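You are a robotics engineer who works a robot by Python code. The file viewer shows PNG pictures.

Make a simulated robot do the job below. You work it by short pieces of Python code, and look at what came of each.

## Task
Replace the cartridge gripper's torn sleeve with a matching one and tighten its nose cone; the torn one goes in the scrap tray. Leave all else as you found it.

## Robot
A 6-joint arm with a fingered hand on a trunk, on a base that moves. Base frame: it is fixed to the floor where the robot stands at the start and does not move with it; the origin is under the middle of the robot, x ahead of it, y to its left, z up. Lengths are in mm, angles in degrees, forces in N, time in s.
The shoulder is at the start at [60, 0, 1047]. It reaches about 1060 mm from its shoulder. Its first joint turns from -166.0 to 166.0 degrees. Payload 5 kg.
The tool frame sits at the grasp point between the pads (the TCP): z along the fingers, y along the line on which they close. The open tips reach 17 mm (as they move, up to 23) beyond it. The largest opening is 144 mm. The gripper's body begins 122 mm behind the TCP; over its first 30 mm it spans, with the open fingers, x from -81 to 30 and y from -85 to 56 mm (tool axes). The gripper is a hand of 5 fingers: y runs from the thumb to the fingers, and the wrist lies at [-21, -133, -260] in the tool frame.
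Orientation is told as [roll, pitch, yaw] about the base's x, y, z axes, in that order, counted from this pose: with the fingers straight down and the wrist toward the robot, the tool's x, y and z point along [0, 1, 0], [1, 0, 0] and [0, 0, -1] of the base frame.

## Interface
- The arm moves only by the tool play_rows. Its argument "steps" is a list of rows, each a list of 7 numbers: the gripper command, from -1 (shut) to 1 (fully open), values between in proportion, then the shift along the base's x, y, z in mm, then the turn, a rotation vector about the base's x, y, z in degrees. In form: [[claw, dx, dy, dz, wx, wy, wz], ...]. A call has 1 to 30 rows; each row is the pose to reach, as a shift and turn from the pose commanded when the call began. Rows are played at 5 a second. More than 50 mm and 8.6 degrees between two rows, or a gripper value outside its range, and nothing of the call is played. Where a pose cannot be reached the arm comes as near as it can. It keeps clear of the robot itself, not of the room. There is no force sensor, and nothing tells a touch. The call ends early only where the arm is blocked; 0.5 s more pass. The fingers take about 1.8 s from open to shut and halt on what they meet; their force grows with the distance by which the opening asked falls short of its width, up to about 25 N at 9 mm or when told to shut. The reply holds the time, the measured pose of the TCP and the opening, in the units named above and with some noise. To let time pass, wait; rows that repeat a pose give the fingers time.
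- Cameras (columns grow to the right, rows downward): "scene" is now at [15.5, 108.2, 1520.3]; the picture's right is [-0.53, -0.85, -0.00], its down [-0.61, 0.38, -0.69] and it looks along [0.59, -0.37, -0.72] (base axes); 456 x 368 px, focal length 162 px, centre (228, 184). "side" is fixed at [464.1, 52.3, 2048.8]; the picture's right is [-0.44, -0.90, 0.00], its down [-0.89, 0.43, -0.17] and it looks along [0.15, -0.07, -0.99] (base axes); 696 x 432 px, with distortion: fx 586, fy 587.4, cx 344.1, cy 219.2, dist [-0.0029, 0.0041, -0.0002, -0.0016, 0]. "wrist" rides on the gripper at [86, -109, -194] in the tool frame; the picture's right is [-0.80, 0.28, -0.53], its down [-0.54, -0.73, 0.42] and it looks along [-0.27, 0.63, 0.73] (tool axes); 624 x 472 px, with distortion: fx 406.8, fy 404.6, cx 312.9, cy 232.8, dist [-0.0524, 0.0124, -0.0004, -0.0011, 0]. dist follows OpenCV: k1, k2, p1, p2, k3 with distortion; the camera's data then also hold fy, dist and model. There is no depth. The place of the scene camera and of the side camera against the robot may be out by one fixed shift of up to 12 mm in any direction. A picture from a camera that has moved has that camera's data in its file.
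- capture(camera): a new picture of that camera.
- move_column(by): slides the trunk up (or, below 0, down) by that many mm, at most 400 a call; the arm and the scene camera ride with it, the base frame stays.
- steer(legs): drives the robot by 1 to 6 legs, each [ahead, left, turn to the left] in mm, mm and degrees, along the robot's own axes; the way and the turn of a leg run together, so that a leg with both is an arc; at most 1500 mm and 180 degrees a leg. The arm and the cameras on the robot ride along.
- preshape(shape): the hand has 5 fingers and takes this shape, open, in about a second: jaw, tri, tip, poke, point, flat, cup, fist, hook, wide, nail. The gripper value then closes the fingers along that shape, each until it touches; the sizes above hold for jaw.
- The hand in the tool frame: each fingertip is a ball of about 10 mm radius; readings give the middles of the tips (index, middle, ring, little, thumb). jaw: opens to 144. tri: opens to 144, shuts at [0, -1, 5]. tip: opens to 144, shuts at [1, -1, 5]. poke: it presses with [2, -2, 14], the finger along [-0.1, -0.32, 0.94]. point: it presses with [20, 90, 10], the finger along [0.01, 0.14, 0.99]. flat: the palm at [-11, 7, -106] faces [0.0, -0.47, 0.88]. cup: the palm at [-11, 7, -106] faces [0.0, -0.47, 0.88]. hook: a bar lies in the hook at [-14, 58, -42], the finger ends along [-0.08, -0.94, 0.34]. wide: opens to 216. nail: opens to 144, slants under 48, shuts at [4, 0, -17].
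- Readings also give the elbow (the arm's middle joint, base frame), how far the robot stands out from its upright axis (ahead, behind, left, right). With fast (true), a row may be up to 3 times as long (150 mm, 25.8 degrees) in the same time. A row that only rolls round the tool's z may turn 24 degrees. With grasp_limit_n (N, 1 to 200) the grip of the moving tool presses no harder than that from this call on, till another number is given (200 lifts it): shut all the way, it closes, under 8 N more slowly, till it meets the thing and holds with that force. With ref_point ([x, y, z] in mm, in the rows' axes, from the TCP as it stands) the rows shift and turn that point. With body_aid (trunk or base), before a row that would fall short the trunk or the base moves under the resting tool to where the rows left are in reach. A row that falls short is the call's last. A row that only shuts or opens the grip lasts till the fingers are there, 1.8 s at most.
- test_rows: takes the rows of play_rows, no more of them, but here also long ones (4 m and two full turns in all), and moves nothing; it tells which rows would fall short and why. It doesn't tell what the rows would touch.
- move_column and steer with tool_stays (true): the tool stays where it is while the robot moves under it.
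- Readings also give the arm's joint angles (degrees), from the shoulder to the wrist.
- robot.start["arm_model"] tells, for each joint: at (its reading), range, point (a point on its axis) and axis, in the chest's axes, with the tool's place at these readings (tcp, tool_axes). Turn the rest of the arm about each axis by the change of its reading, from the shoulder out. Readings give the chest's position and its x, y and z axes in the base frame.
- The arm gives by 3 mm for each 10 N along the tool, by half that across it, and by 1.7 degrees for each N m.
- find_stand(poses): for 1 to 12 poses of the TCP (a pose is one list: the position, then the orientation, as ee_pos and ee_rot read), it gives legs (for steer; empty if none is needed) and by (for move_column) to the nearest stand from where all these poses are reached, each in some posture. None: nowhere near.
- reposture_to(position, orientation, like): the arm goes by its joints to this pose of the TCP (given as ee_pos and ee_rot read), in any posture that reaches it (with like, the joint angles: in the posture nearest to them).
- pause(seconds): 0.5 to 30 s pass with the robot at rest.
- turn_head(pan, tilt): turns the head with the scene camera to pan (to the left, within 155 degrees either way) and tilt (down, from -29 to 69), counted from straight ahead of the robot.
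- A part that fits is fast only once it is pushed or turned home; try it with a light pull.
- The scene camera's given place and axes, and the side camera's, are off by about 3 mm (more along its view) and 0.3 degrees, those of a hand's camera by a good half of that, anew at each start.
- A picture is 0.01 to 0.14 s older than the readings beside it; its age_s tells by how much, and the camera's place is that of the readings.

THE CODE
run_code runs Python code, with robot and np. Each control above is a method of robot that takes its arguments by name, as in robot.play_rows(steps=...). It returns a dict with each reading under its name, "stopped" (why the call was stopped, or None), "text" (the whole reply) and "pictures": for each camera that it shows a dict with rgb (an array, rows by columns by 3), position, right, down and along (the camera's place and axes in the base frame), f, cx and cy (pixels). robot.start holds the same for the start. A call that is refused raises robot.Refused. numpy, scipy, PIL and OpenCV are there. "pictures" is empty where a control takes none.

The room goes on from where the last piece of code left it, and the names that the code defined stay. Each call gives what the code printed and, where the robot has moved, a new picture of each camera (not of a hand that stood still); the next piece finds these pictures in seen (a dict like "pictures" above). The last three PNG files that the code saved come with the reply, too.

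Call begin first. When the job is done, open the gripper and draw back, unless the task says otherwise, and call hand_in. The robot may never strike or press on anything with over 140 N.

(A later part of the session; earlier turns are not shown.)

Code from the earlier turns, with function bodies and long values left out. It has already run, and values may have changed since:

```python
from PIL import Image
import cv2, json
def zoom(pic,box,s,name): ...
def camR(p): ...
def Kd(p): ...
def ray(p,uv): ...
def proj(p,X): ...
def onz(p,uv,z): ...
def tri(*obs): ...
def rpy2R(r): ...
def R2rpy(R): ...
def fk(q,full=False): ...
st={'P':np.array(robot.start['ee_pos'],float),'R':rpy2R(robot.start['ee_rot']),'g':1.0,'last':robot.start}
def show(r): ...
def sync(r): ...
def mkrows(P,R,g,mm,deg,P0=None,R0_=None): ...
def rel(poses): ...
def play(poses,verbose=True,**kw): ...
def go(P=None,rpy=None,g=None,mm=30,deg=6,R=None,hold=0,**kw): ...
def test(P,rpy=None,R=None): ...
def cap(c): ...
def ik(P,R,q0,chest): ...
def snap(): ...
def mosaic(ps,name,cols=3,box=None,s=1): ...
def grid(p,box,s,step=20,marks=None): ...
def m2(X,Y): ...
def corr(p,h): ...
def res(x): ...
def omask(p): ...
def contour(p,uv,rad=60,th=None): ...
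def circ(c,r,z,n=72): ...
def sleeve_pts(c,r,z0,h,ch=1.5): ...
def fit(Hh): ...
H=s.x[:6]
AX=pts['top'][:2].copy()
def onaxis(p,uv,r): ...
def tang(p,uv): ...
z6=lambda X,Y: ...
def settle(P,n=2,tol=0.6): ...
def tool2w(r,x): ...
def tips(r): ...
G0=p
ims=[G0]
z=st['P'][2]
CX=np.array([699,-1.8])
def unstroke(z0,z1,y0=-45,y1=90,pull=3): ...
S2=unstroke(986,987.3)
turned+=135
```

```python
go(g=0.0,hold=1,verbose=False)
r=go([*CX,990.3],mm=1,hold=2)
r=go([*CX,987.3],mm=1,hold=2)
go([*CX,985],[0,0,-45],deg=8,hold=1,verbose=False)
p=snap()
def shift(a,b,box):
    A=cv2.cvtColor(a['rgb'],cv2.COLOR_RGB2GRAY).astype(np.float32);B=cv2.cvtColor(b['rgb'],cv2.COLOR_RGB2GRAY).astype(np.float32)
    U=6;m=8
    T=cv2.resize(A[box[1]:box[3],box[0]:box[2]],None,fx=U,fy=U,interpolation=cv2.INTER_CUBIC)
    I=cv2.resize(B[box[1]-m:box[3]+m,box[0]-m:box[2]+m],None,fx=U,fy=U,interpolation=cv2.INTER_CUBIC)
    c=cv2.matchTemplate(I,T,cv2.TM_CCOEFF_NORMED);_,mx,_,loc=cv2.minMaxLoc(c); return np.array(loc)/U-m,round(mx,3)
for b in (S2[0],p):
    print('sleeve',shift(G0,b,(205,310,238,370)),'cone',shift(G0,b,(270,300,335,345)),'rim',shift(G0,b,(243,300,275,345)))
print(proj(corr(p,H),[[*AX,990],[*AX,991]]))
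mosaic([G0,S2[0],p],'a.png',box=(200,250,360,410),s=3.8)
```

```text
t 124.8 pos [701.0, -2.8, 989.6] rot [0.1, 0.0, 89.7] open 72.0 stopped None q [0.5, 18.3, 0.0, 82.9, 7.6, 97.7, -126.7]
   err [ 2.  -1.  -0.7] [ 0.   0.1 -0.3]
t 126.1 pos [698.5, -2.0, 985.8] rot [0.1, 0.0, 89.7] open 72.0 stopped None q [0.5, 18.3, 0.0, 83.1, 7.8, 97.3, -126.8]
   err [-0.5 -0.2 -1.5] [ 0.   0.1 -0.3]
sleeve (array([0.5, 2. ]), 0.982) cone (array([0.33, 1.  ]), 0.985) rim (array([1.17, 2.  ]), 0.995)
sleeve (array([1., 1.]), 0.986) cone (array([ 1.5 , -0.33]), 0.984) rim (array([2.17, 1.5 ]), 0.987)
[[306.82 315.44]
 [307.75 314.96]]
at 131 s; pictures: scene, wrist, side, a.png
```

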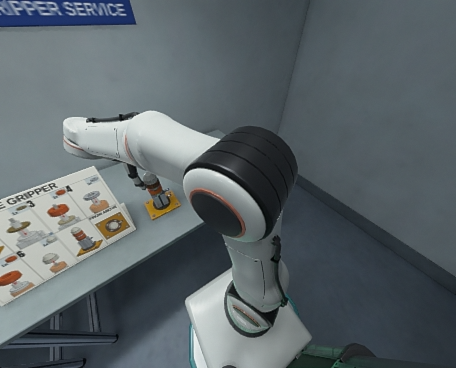

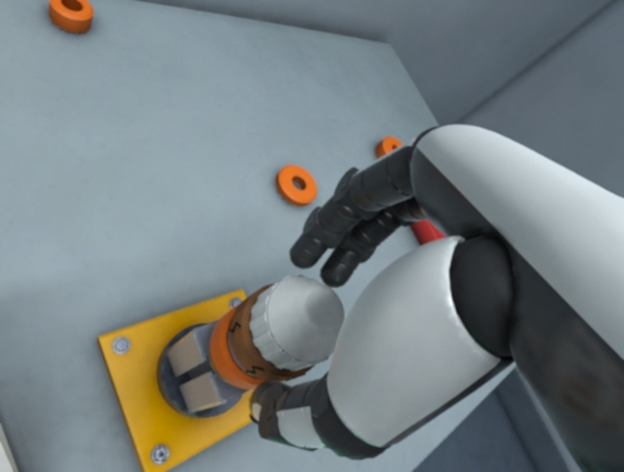

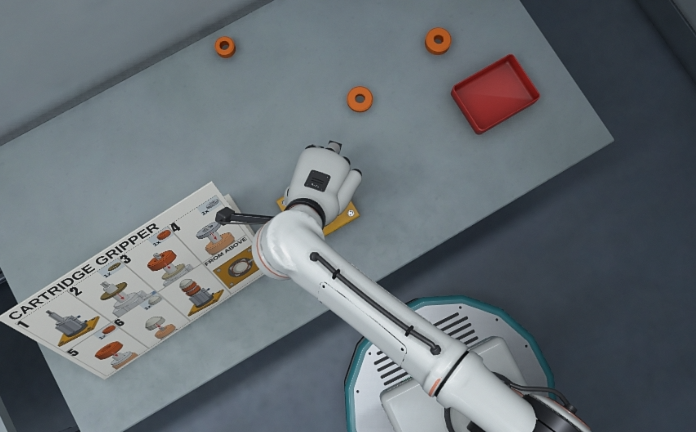

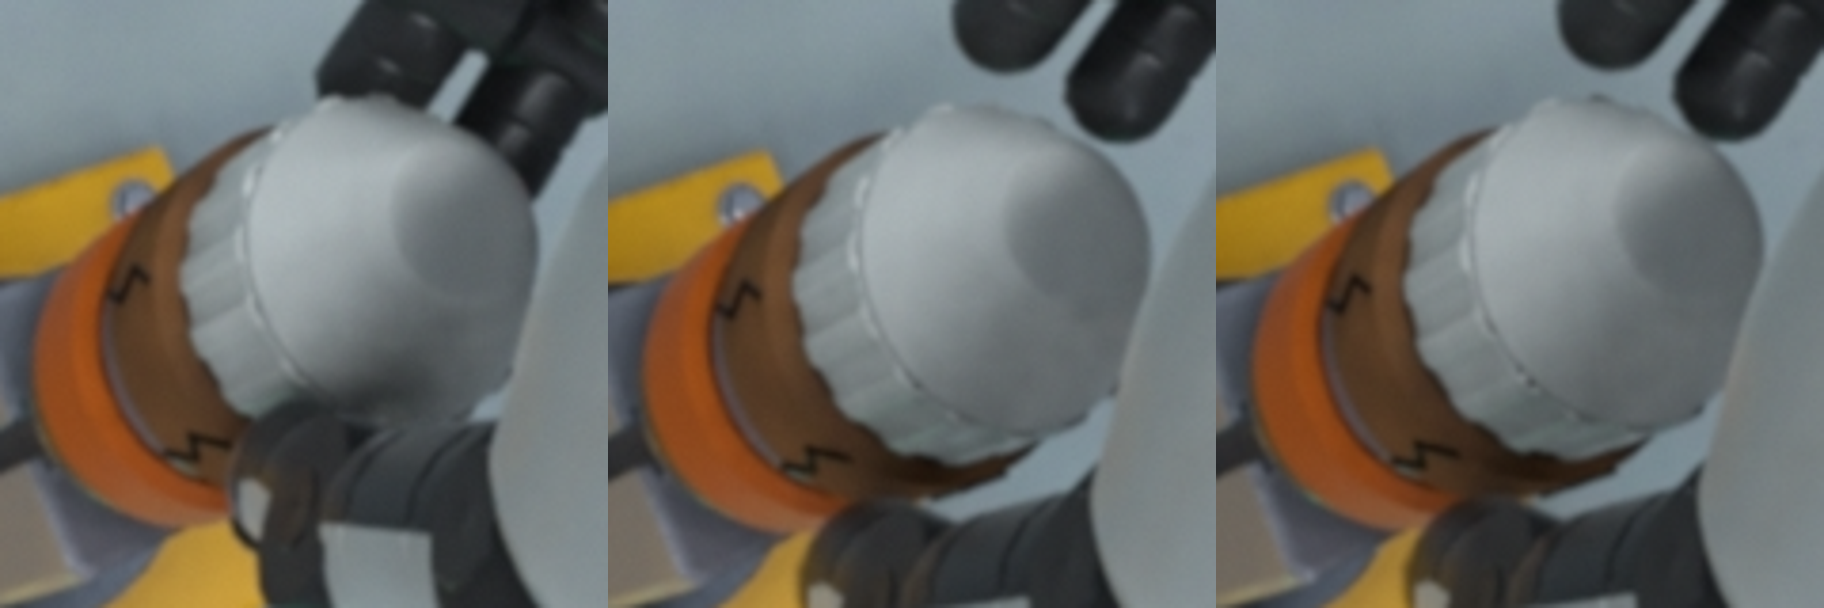

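```python
def unstroke(z0,z1,y0=-45,y1=90,pull=3.5):
    go(g=0.0,hold=1,verbose=False)
    go([*CX,z0],[0,0,y0],deg=8,hold=1,verbose=False); a=cap('wrist')
    go(g=-0.2,verbose=False); r=go(g=-1,hold=2,verbose=False); o0=r['opening']
    r1=go([*CX,z1],[0,0,y1],deg=5,hold=1,verbose=False); b=cap('wrist')
    r2=go([*CX,z1+pull],mm=1,hold=2,verbose=False); c=cap('wrist')
    dz=r2['ee_pos'][2]-r1['ee_pos'][2]; sh=shift(b,c,(205,310,238,370))
    print('open',o0,r1['opening'],r2['opening'],'pos',r1['ee_pos'],'dz',round(dz,1),'img',sh,'rise',shift(G0,a,(243,300,275,345))[0]-shift(G0,a,(205,310,238,370))[0])
    free=dz>2 and sh[0][0]<-1
    if not free: go([*CX,z1],mm=1,hold=1,verbose=False)
    return free,[a,b,c]
zc=986.3
for k in range(3):
    free,ims=unstroke(zc,zc+0.9); turned+=135; zc+=0.65
    print(turned,free)
    if free: break
mosaic(ims,'a.png',box=(200,250,360,410),s=3.8)
```

```text
open 42.5 41.7 41.6 pos [701.8, -0.8, 986.0] dz 0.4 img (array([-0.17,  0.33]), 0.999) rise [1.   0.83]
405 False
open 41.6 41.1 39.7 pos [701.6, -1.1, 988.8] dz 0.4 img (array([0.  , 0.33]), 0.999) rise [1.17 0.83]
540 False
open 44.3 43.5 43.5 pos [702.1, -1.0, 988.4] dz 0.3 img (array([-0.33,  0.17]), 0.999) rise [1.33 0.5 ]
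675 False
at 178 s; pictures: scene, wrist, side, a.png
```

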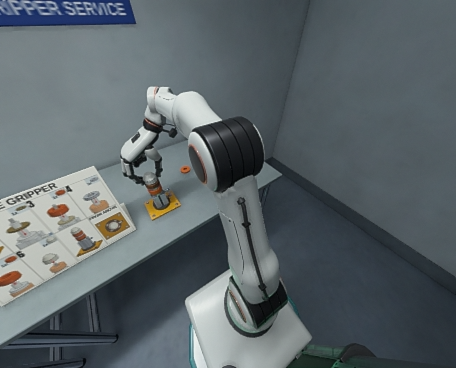

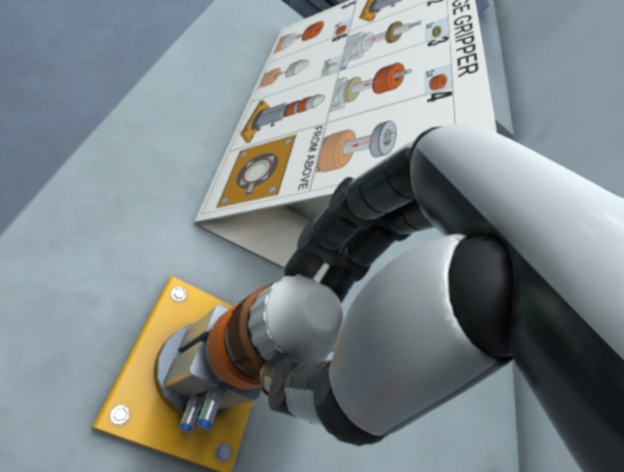

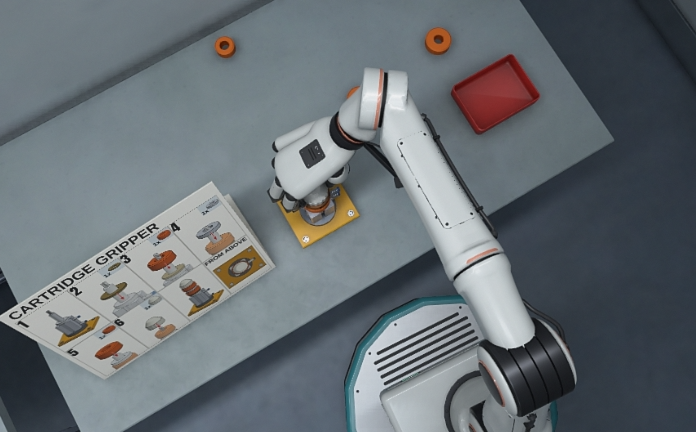

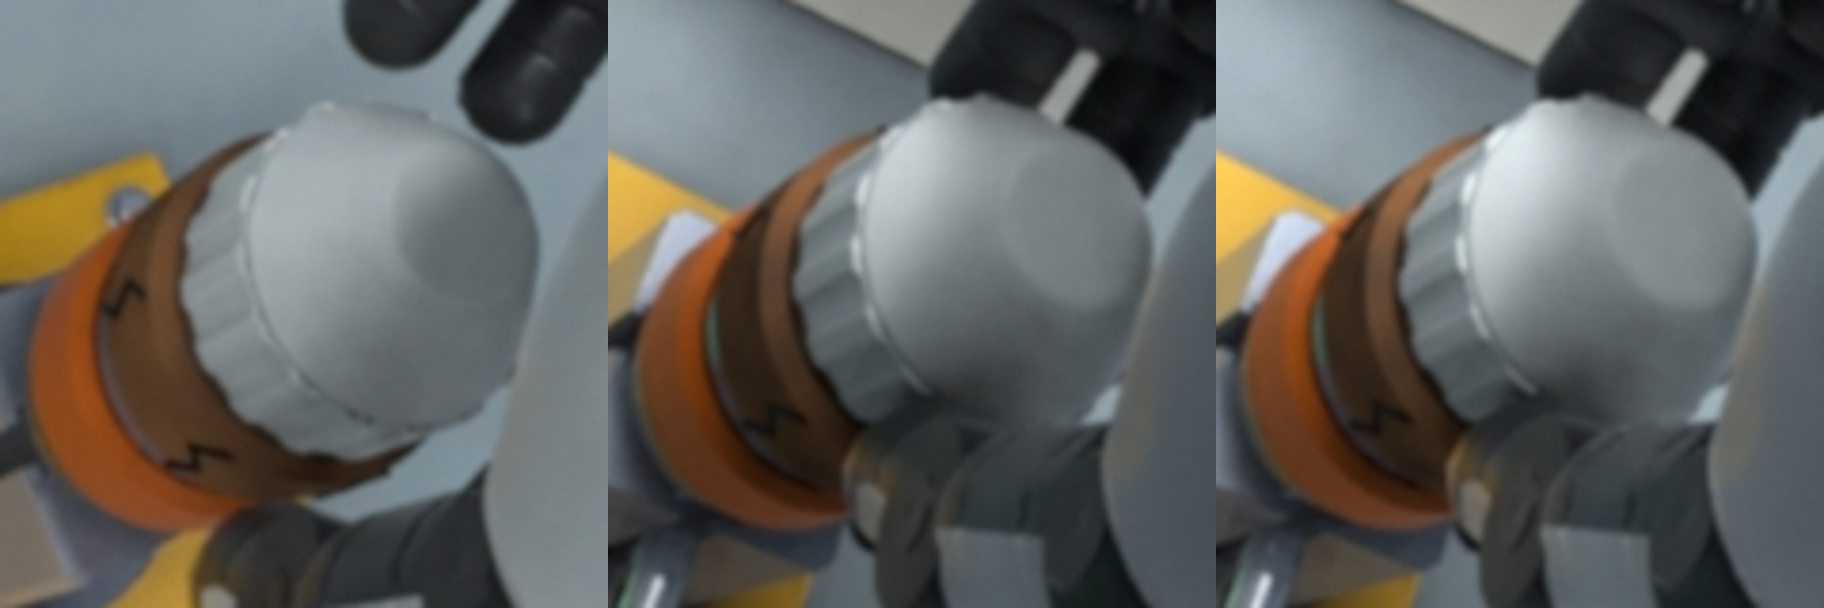

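```python
go(g=0.0,hold=1,verbose=False)
go([*CX,987],[0,0,-20],deg=8,hold=1); a=cap('wrist')
go(g=-0.2,verbose=False); r=go(g=-1,hold=2); b=cap('wrist')
ims=[a,b]
for dz in (2.5,5):
    r=go([*CX,987+dz],mm=1,hold=2); c=cap('wrist'); ims.append(c); print(shift(b,c,(205,310,238,370)),shift(b,c,(243,300,275,345)),r['fingertips'])
mosaic(ims,'a.png',box=(200,250,360,410),s=3.8,cols=2)
```

```text
t 182.9 pos [699.4, -2.3, 988.1] rot [-0.1, 0.3, -20.3] open 72.3 stopped None q [-20.8, -1.9, 0.0, 107.5, -46.6, 57.6, 41.0]
   err [ 0.4 -0.5  1.1] [ 0.01  0.32 -0.3 ]
t 185.7 pos [698.7, -2.0, 988.3] rot [-0.1, 0.1, -20.0] open 42.9 stopped None q [-20.9, -1.9, 0.0, 107.6, -46.6, 57.5, 40.8]
   err [-0.3 -0.2  1.3] [-0.06  0.13  0.  ]
t 186.9 pos [698.6, -1.9, 988.5] rot [-0.1, 0.2, -20.0] open 42.5 stopped None q [-20.9, -1.9, 0.0, 107.5, -46.6, 57.6, 40.9]
   err [-0.4 -0.1 -1. ] [-0.03  0.22  0.  ]
(array([0., 0.]), 0.997) (array([0., 0.]), 0.999) [[11.4, 33.5, 5.4], [-13.3, 30.1, 5.2], [-35.4, -6.8, -91.8], [-51.8, -7.9, -99.8], [-0.5, -32.5, 3.7]]
t 188.0 pos [698.2, 0.8, 989.4] rot [-0.2, 0.2, -20.0] open 42.2 stopped None q [-20.9, -1.9, 0.0, 107.5, -46.6, 57.7, 40.8]
   err [-0.8  2.6 -2.6] [-0.12  0.26  0.  ]
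(array([-0.17,  0.  ]), 0.996) (array([-0.33,  0.  ]), 0.998) [[11.4, 33.5, 5.4], [-13.3, 30.1, 5.2], [-35.4, -6.8, -91.8], [-51.8, -7.9, -99.8], [-0.5, -32.5, 3.7]]
at 188 s; pictures: scene, wrist, side, a.png
```

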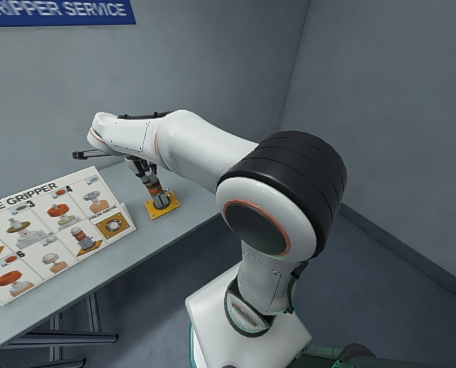

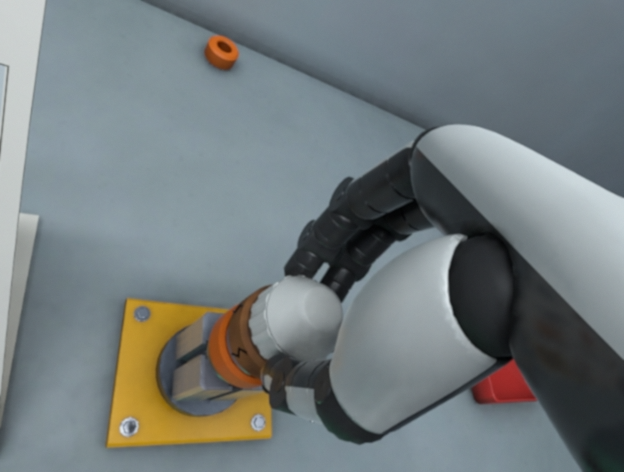

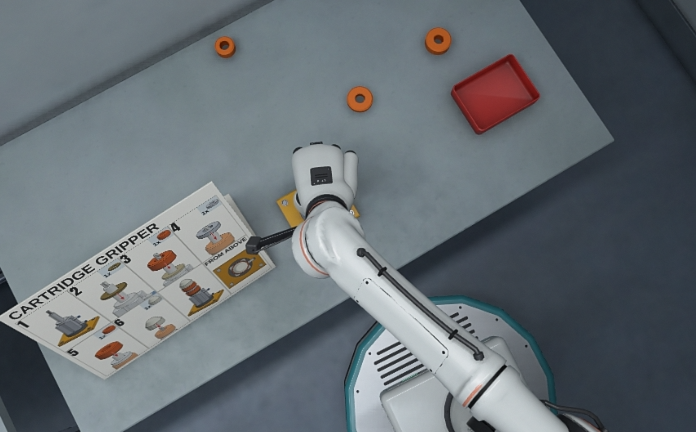

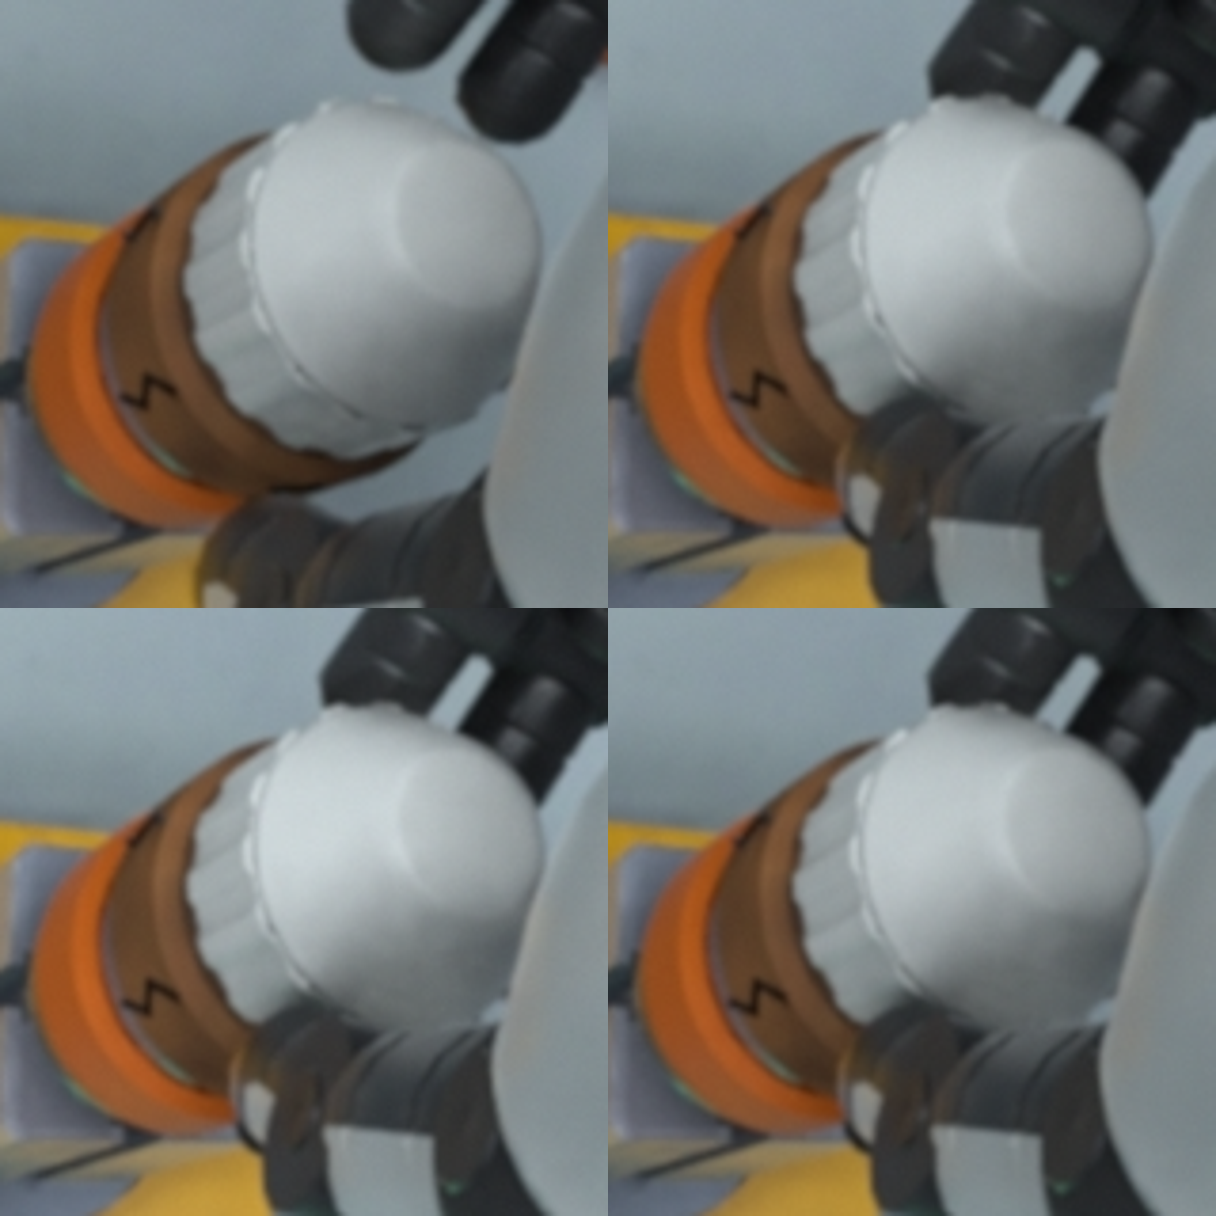

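```python
go([*CX,987.5],mm=1.5,hold=1,verbose=False)
r1=go([*CX,988.3],[0,0,90],deg=5,hold=1); turned+=110; b=cap('wrist')
r2=go([*CX,992],mm=1,hold=2); c=cap('wrist'); sh=shift(b,c,(205,310,238,370)); print(sh)
free=sh[0][0]<-1; ims=[b,b,c]
if not free:
    go([*CX,988.3],mm=1.5,hold=1,verbose=False)
    zc=988.2
    for k in range(3):
        free,ims=unstroke(zc,zc+0.9); turned+=135; zc+=0.56
        print(turned,free)
        if free: break
mosaic(ims,'a.png',box=(200,250,360,410),s=3.8)
```

```text
t 193.8 pos [700.1, -1.9, 988.0] rot [-0.2, -0.1, 90.0] open 42.5 stopped None q [0.6, 18.3, 0.0, 83.0, 8.0, 97.4, -127.2]
   err [ 1.1 -0.1 -0.3] [ 0.1 -0.2 -0. ]
t 195.0 pos [700.0, -2.1, 988.4] rot [0.1, 0.0, 90.0] open 42.5 stopped None q [0.6, 18.3, 0.0, 82.8, 7.8, 97.8, -127.2]
   err [ 1.  -0.3 -3.6] [0.  0.1 0. ]
(array([0.5 , 0.17]), 0.999)
open 41.5 40.1 41.7 pos [702.0, -0.5, 988.3] dz -0.1 img (array([ 0.83, -0.17]), 0.999) rise [ 2.33 -1.33]
920 False
open 40.9 40.2 40.0 pos [702.1, -1.1, 988.8] dz 0.5 img (array([0.17, 0.17]), 0.999) rise [ 1.67 -2.17]
1055 False
open 43.6 41.6 41.3 pos [702.9, -1.8, 988.5] dz 0.3 img (array([0.17, 0.33]), 0.999) rise [ 2.5  -0.33]
1190 False
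at 246 s; pictures: scene, wrist, side, a.png
```

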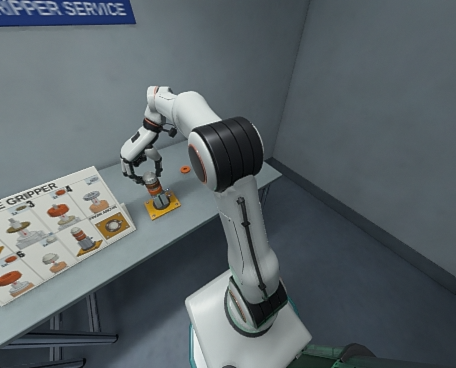

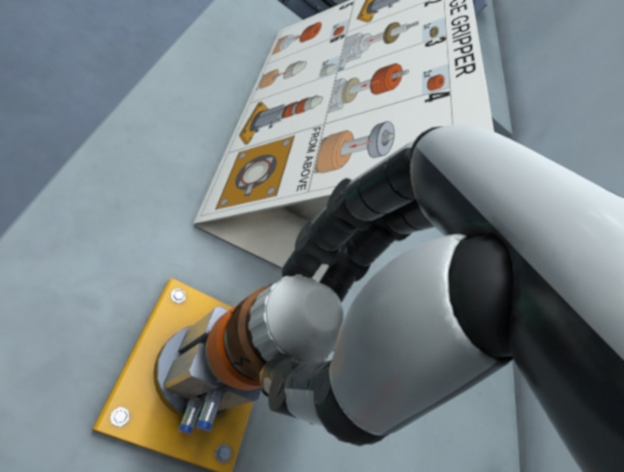

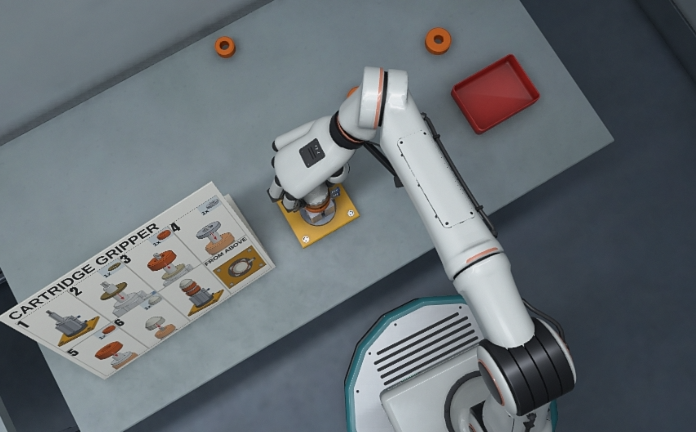

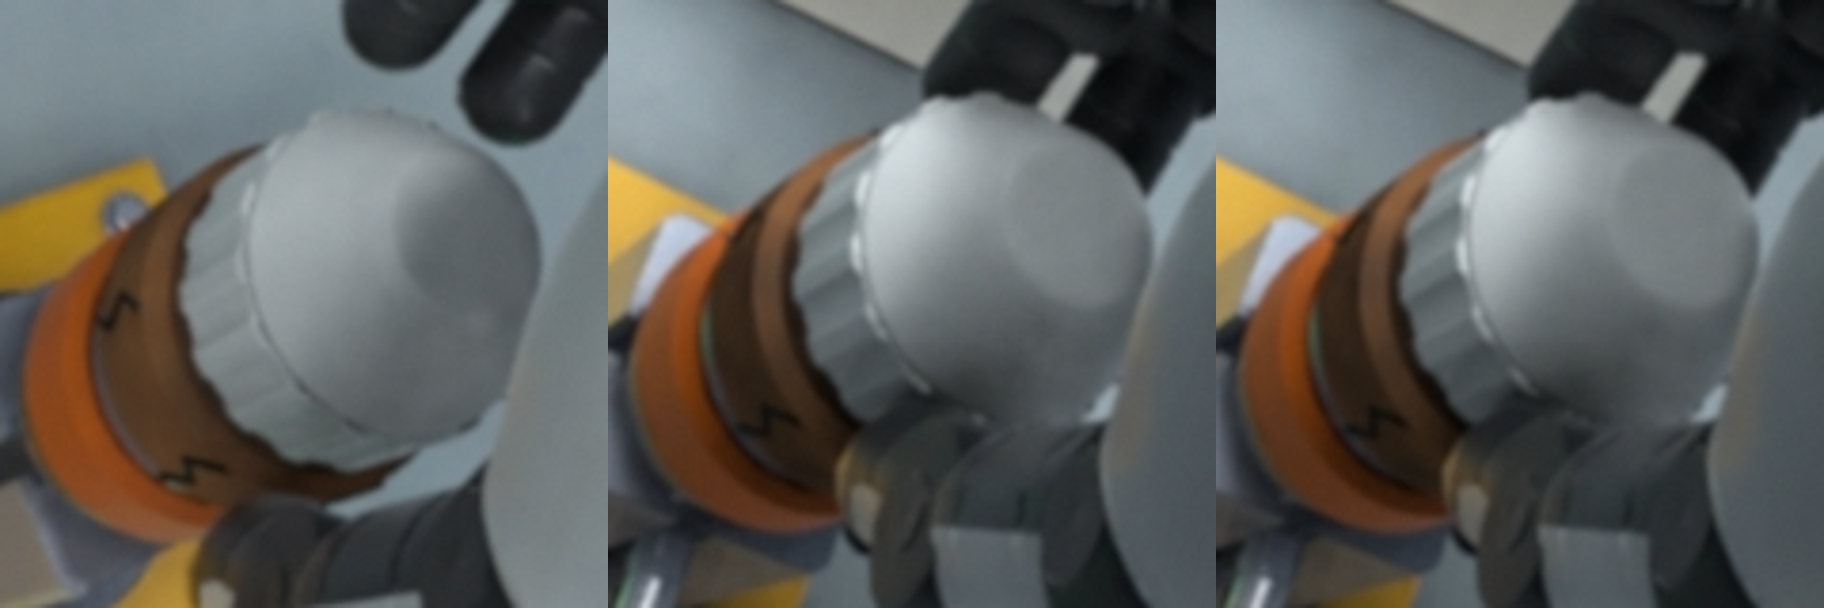

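```python
import time; t0=time.time()
def unstroke(z0,z1,y0=-45,y1=90,pull=3.5):
    go(g=0.0,verbose=False)
    r0=go([*CX,z0],[0,0,y0],deg=8,hold=1,verbose=False); a=cap('wrist')
    go(g=-0.2,verbose=False); r=go(g=-1,hold=1,verbose=False); o0=r['opening']
    r1=go([*CX,z1],[0,0,y1],deg=6,hold=1,verbose=False); b=cap('wrist')
    r2=go([*CX,z1+pull],mm=1.2,hold=2,verbose=False); c=cap('wrist')
    dz=r2['ee_pos'][2]-r1['ee_pos'][2]; sh=shift(b,c,(205,310,238,370))
    print('open',o0,r1['opening'],r2['opening'],'pos',r0['ee_pos'],r1['ee_pos'],'dz',round(dz,1),'img',sh,'sl',shift(G0,a,(200,310,225,370))[0],'top',shift(G0,a,(295,290,335,335))[0])
    free=sh[0][0]<-1.1
    if not free: go([*CX,z1],mm=1.2,hold=1,verbose=False)
    return free,[a,b,c]
zc=989.3
for k in range(4):
    free,ims=unstroke(zc,zc+0.8); turned+=135; zc+=0.47
    print(turned,free)
    if free: break
mosaic(ims,'a.png',box=(200,250,360,410),s=3.8); print(time.time()-t0)
```

```text
open 41.6 40.3 40.1 pos [698.8, -1.0, 989.4] [701.3, 0.7, 988.6] dz 0.3 img (array([0.33, 0.33]), 0.999) sl [-1.17  2.5 ] top [0.5  2.67]
1325 False
open 42.3 40.6 40.4 pos [698.9, -1.0, 989.8] [700.8, -2.0, 991.0] dz 2.5 img (array([-1.33,  0.67]), 0.999) sl [-2.    2.17] top [-0.67  2.67]
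1460 True
43.67156744003296
at 277 s; pictures: scene, wrist, side, a.png
```

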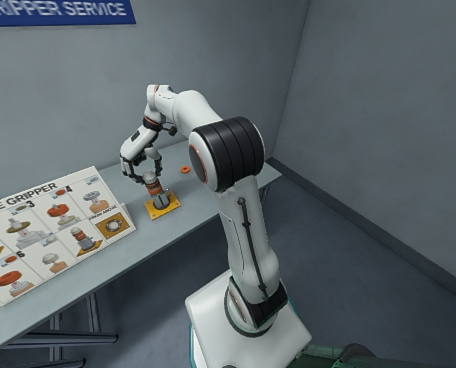

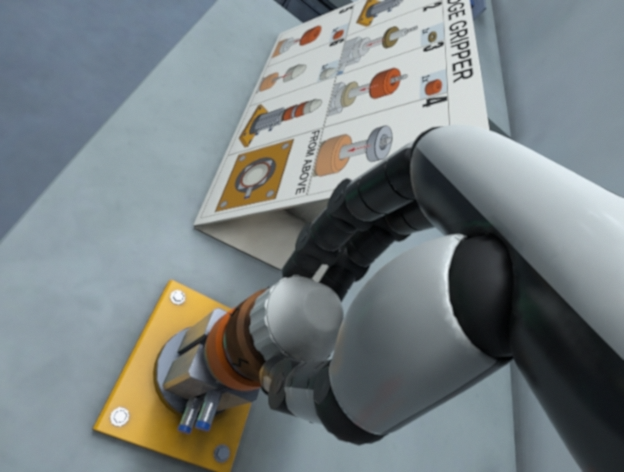

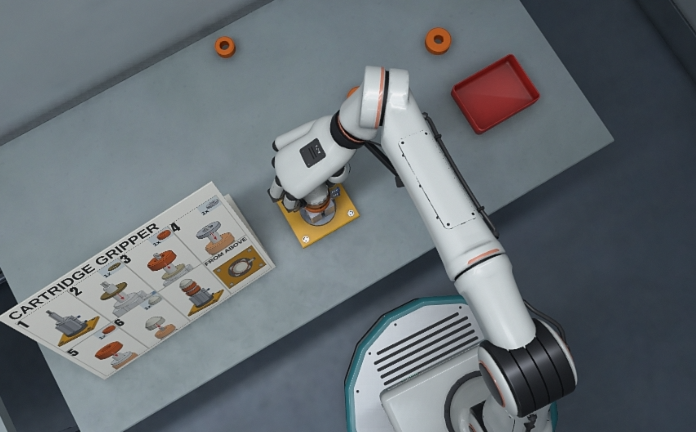

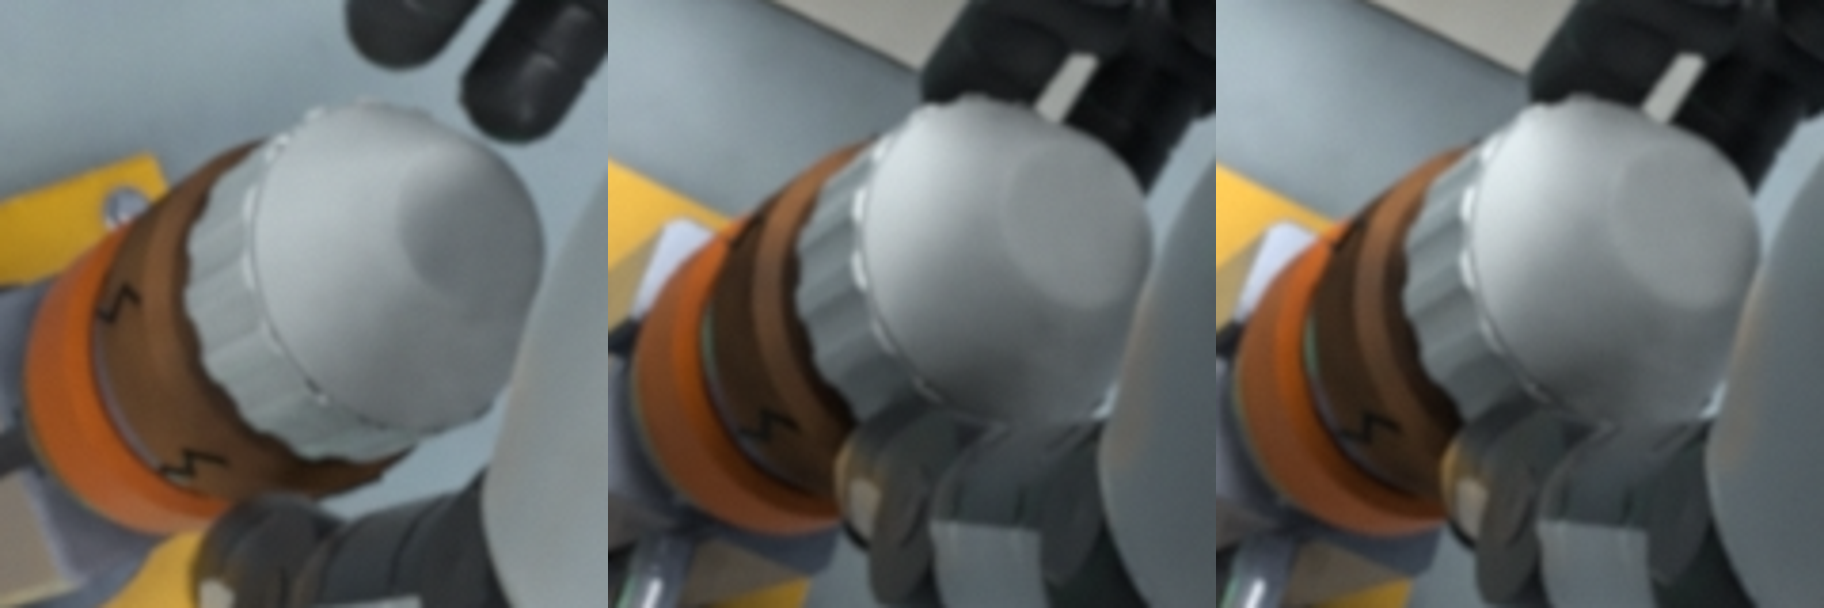

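```python
C90=ims[1]
ims=[]
for z in (998,1010,1040):
    r=go([*CX,z],mm=2 if z<1020 else 6,hold=1); ims.append(cap('wrist'))
    if r['ee_pos'][2]<z-4: break
mosaic(ims,'a.png',box=(170,250,360,420),s=3.2)
```

```text
t 277.9 pos [700.5, -1.0, 996.6] rot [-0.4, -0.1, 90.0] open 40.4 stopped None q [0.6, 18.0, 0.0, 82.2, 7.6, 98.4, -127.2]
   err [ 1.5  0.8 -1.4] [ 0.1 -0.4 -0. ]
t 279.6 pos [698.7, -2.1, 1010.3] rot [-0.1, 0.0, 89.9] open 39.9 stopped None q [0.5, 17.9, 0.0, 80.5, 6.3, 100.4, -126.6]
   err [-0.3 -0.3  0.3] [-0.  -0.1 -0.1]
t 281.1 pos [699.1, -0.6, 1040.7] rot [-0.1, 0.0, 89.9] open 39.7 stopped None q [0.5, 17.9, 0.0, 76.3, 4.0, 105.0, -126.1]
   err [0.1 1.2 0.7] [-0.  -0.1 -0.1]
at 281 s; pictures: scene, wrist, side, a.png
```

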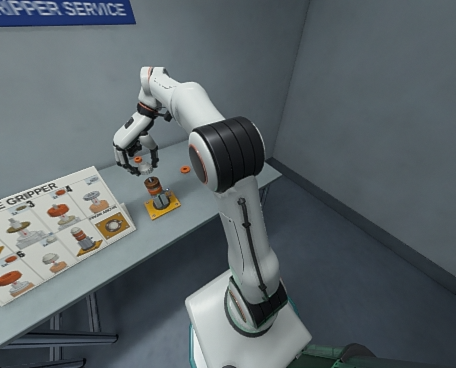

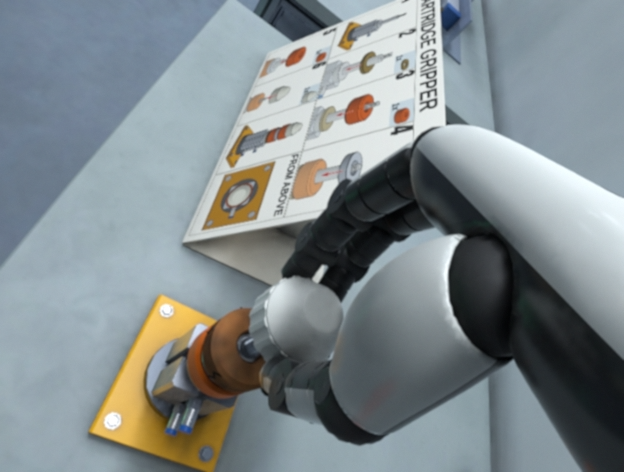

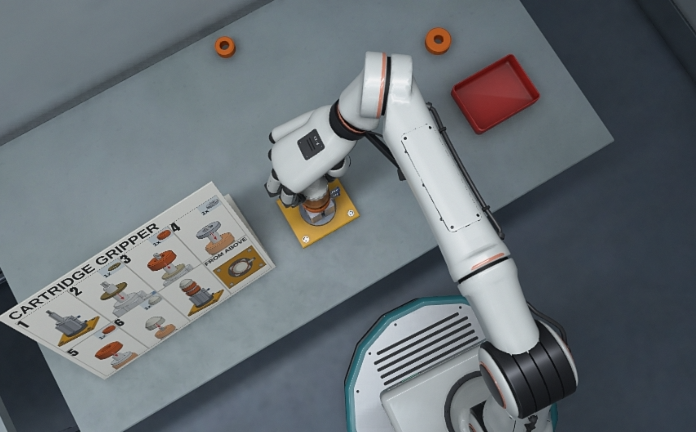

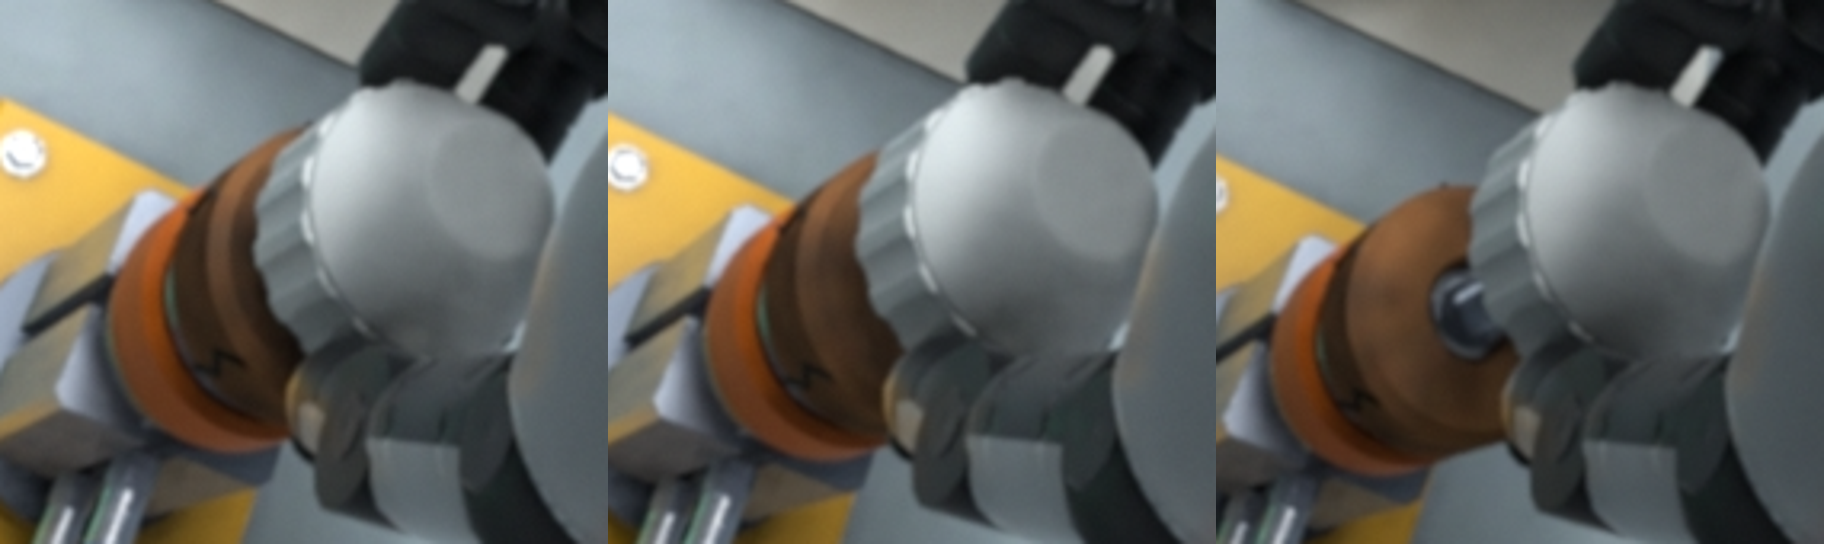

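```python
PK=np.array([730,-235.])
go([699,-100,1045],[0,0,60],mm=20,verbose=False)
go([*PK,960],[0,0,20],mm=20,verbose=False)
r=go([*PK,840],mm=15,hold=1)
r=go([*PK,826],mm=4,hold=1); prev=cap('wrist'); ims=[prev]
for z in (823,821,819,817):
    r=go([*PK,z],mm=1,hold=2); c=cap('wrist'); ims.append(c)
print(r['fingertips'])
mosaic(ims,'a.png',box=(200,230,380,420),s=3.2)
```

```text
t 287.8 pos [730.6, -235.1, 840.3] rot [-0.2, 0.1, 19.9] open 40.2 stopped None q [20.5, 13.7, 0.0, 111.0, 34.2, 39.0, -83.5]
   err [ 0.6 -0.1  0.3] [-0.22  0.03 -0.1 ]
t 289.0 pos [730.7, -234.0, 825.1] rot [-0.2, 0.1, 19.8] open 40.2 stopped None q [20.5, 14.8, 0.0, 111.8, 37.0, 37.3, -85.7]
   err [ 0.7  1.  -0.9] [-0.22  0.03 -0.2 ]
t 290.0 pos [730.3, -236.6, 821.4] rot [-0.3, 0.1, 19.8] open 40.2 stopped None q [20.5, 15.1, 0.0, 111.9, 37.6, 37.0, -86.2]
   err [ 0.3 -1.6 -1.6] [-0.32 -0.01 -0.2 ]
t 290.9 pos [729.9, -234.6, 821.5] rot [-0.3, 0.1, 19.8] open 40.2 stopped None q [20.6, 15.1, 0.0, 112.1, 37.8, 36.9, -86.5]
   err [-0.1  0.4  0.5] [-0.32 -0.01 -0.2 ]
t 291.8 pos [730.8, -234.8, 818.9] rot [-0.3, 0.1, 19.8] open 40.2 stopped None q [20.5, 15.3, 0.0, 112.2, 38.2, 36.6, -86.7]
   err [ 0.8  0.2 -0.1] [-0.32 -0.01 -0.2 ]
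t 292.7 pos [730.1, -235.0, 816.5] rot [-0.3, 0.1, 19.8] open 40.2 stopped None q [20.5, 15.5, 0.0, 112.2, 38.3, 36.5, -86.8]
   err [ 0.1  0.  -0.5] [-0.32 -0.01 -0.2 ]
[[13.0, 30.2, 5.2], [-13.2, 29.3, 7.0], [-36.6, -6.1, -92.2], [-51.4, -6.9, -100.2], [0.3, -33.0, 4.0]]
at 293 s; pictures: scene, wrist, side, a.png
```

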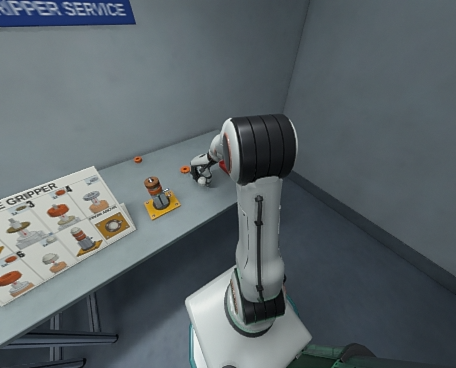

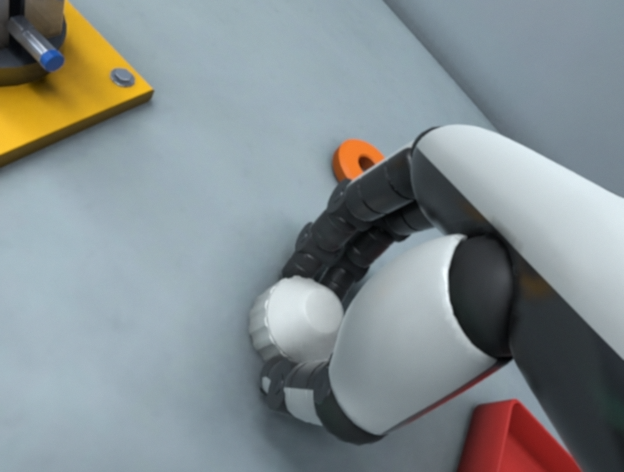

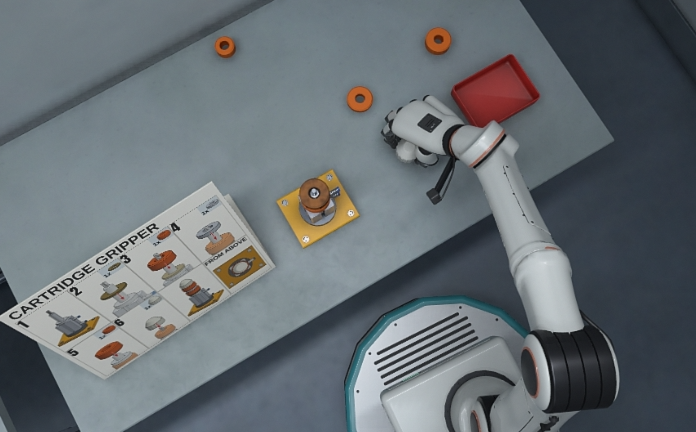

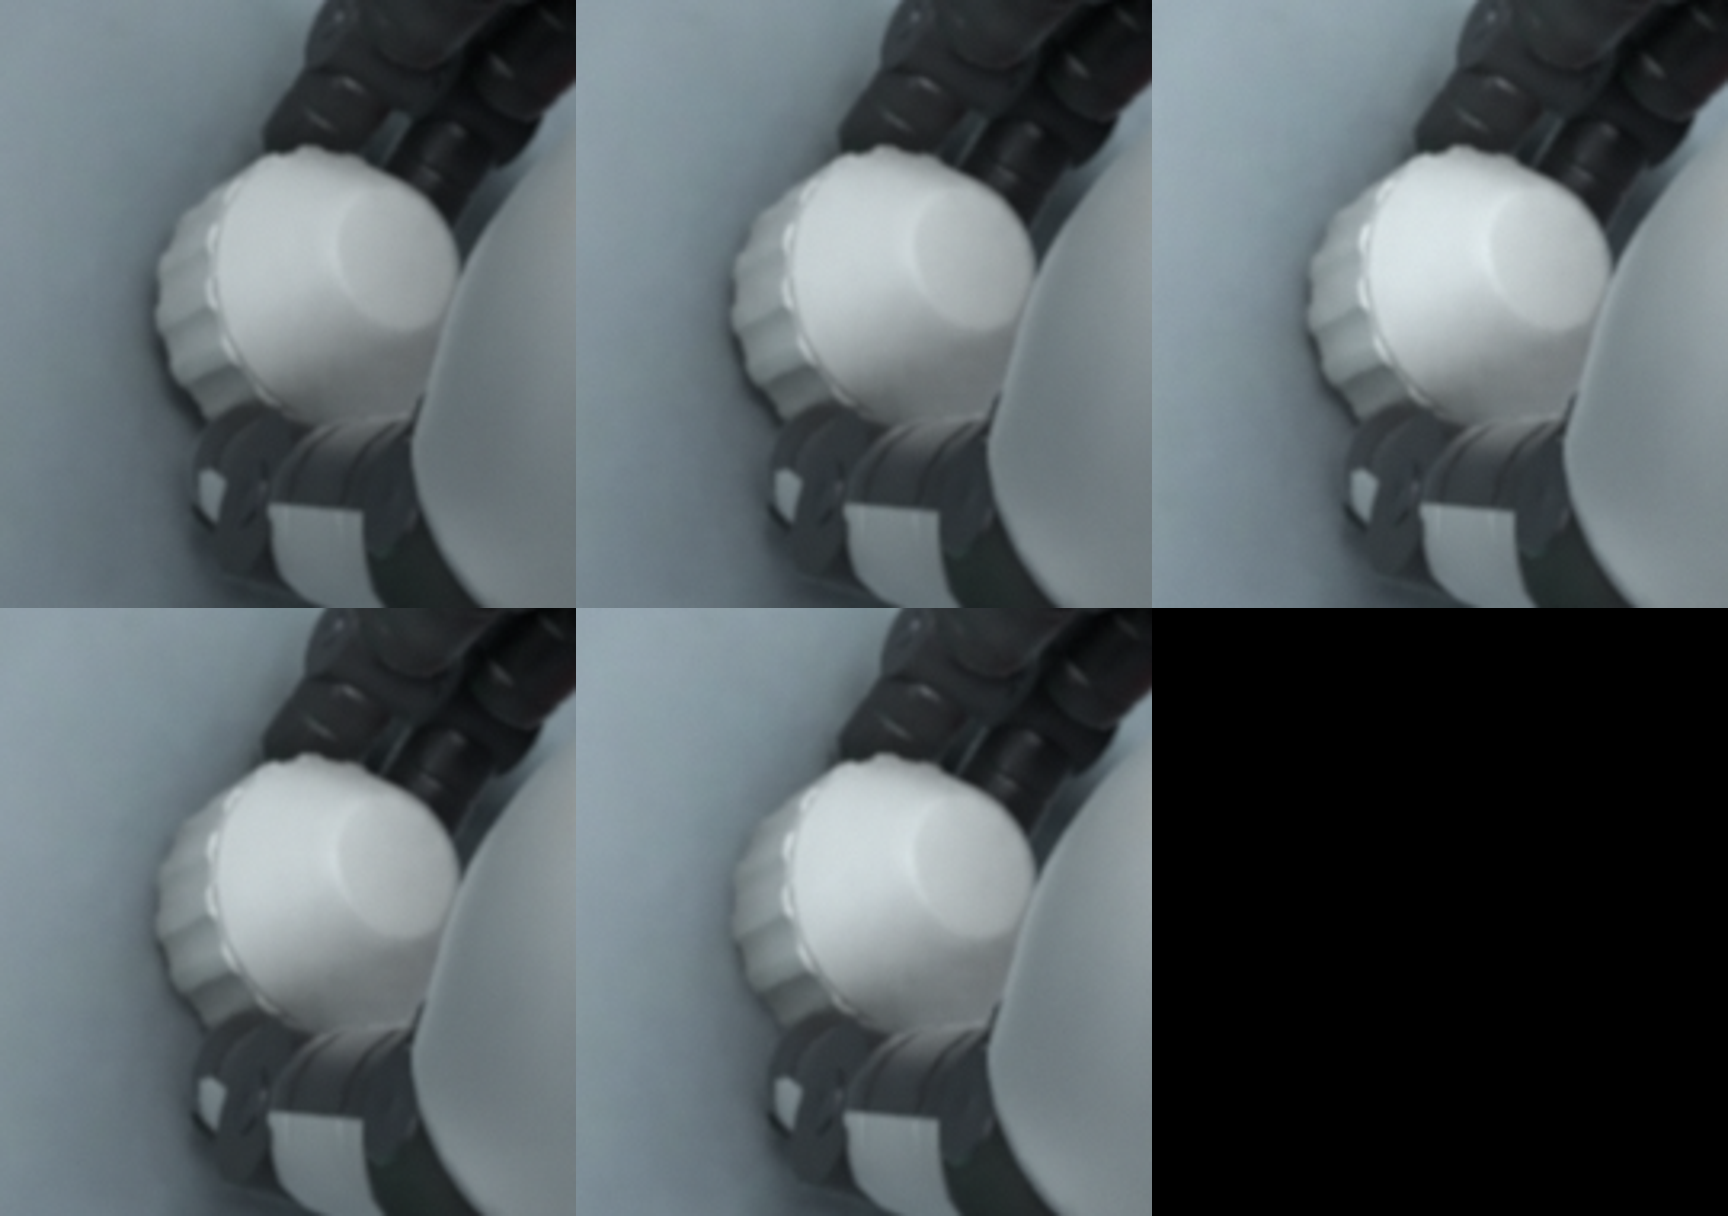

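```python
bx=(100,55,160,110)
for a,b in zip(ims[:-1],ims[1:]): print(shift(a,b,bx))
a=ims[-1]
r=go([*PK,815.5],mm=1,hold=2); b=cap('wrist'); print(shift(a,b,bx))
```

```text
(array([ 0.67, -4.17]), 0.993)
(array([ 0.83, -1.83]), 0.995)
(array([ 1.67, -0.67]), 0.996)
(array([-0.17, -2.  ]), 0.998)
t 293.6 pos [729.7, -235.3, 816.4] rot [-0.2, 0.1, 19.8] open 40.3 stopped None q [20.5, 15.5, 0.0, 112.2, 38.4, 36.5, -86.9]
   err [-0.3 -0.3  0.9] [-0.22  0.03 -0.2 ]
(array([ 0.17, -0.67]), 0.998)
at 294 s; pictures: scene, wrist, side
```

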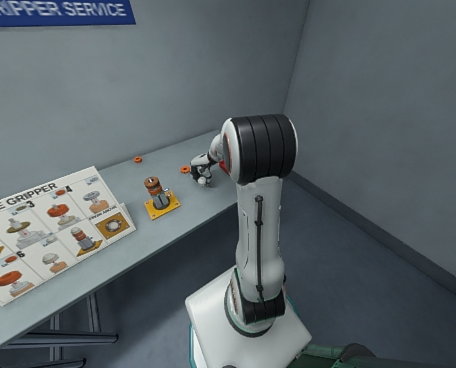

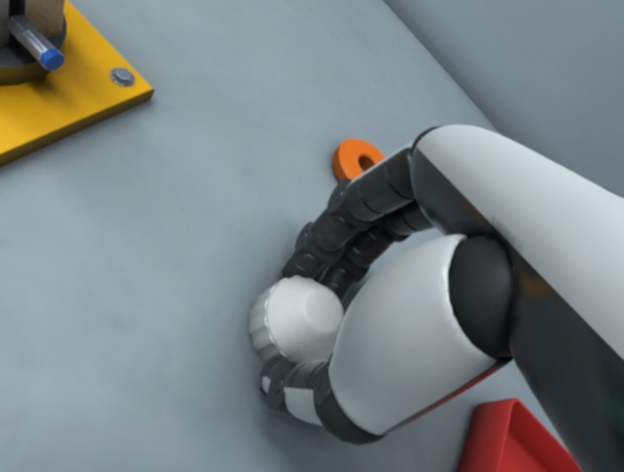

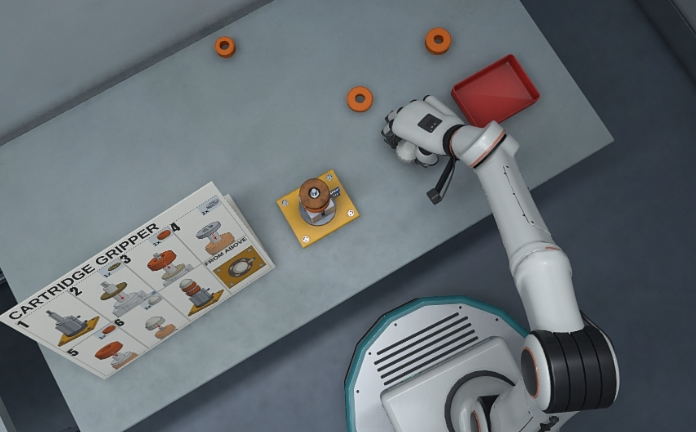

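```python
r=go([*PK,816.3],hold=1,verbose=False)
r=go(g=-0.3,hold=1);r=go(g=0.1,hold=1); PK0=cap('wrist')
go([*PK,870],mm=10,verbose=False); PK1=snap()
go([730,-200,1000],[0,0,20],verbose=False)
go([745,-170,1000],[0,-25,50],verbose=False)
go([745,-125,935],[0,-35,60],hold=1)
V7=snap()
Image.fromarray(grid(V7,(100,70,280,260),5)).save('a.png')
mosaic([PK0,PK1],'b.png')
```

```text
t 295.8 pos [729.9, -235.4, 817.3] rot [-0.2, 0.1, 19.8] open 52.2 stopped None q [20.6, 15.4, 0.0, 112.3, 38.5, 36.6, -87.1]
   err [-0.1 -0.4  1. ] [-0.22  0.03 -0.2 ]
t 297.5 pos [729.8, -235.4, 816.8] rot [-0.4, -0.1, 19.8] open 78.7 stopped None q [20.6, 15.4, 0.0, 112.4, 38.9, 36.5, -87.4]
   err [-0.2 -0.4  0.5] [-0.34 -0.23 -0.2 ]
t 303.9 pos [744.2, -124.2, 936.1] rot [-0.2, -34.8, 59.7] open 80.2 stopped None q [25.8, 21.6, 0.0, 104.1, 50.7, 90.7, -150.5]
   err [-0.8  0.8  1.1] [-0.26 -0.04 -0.41]
at 304 s; pictures: scene, wrist, side, a.png, b.png
```

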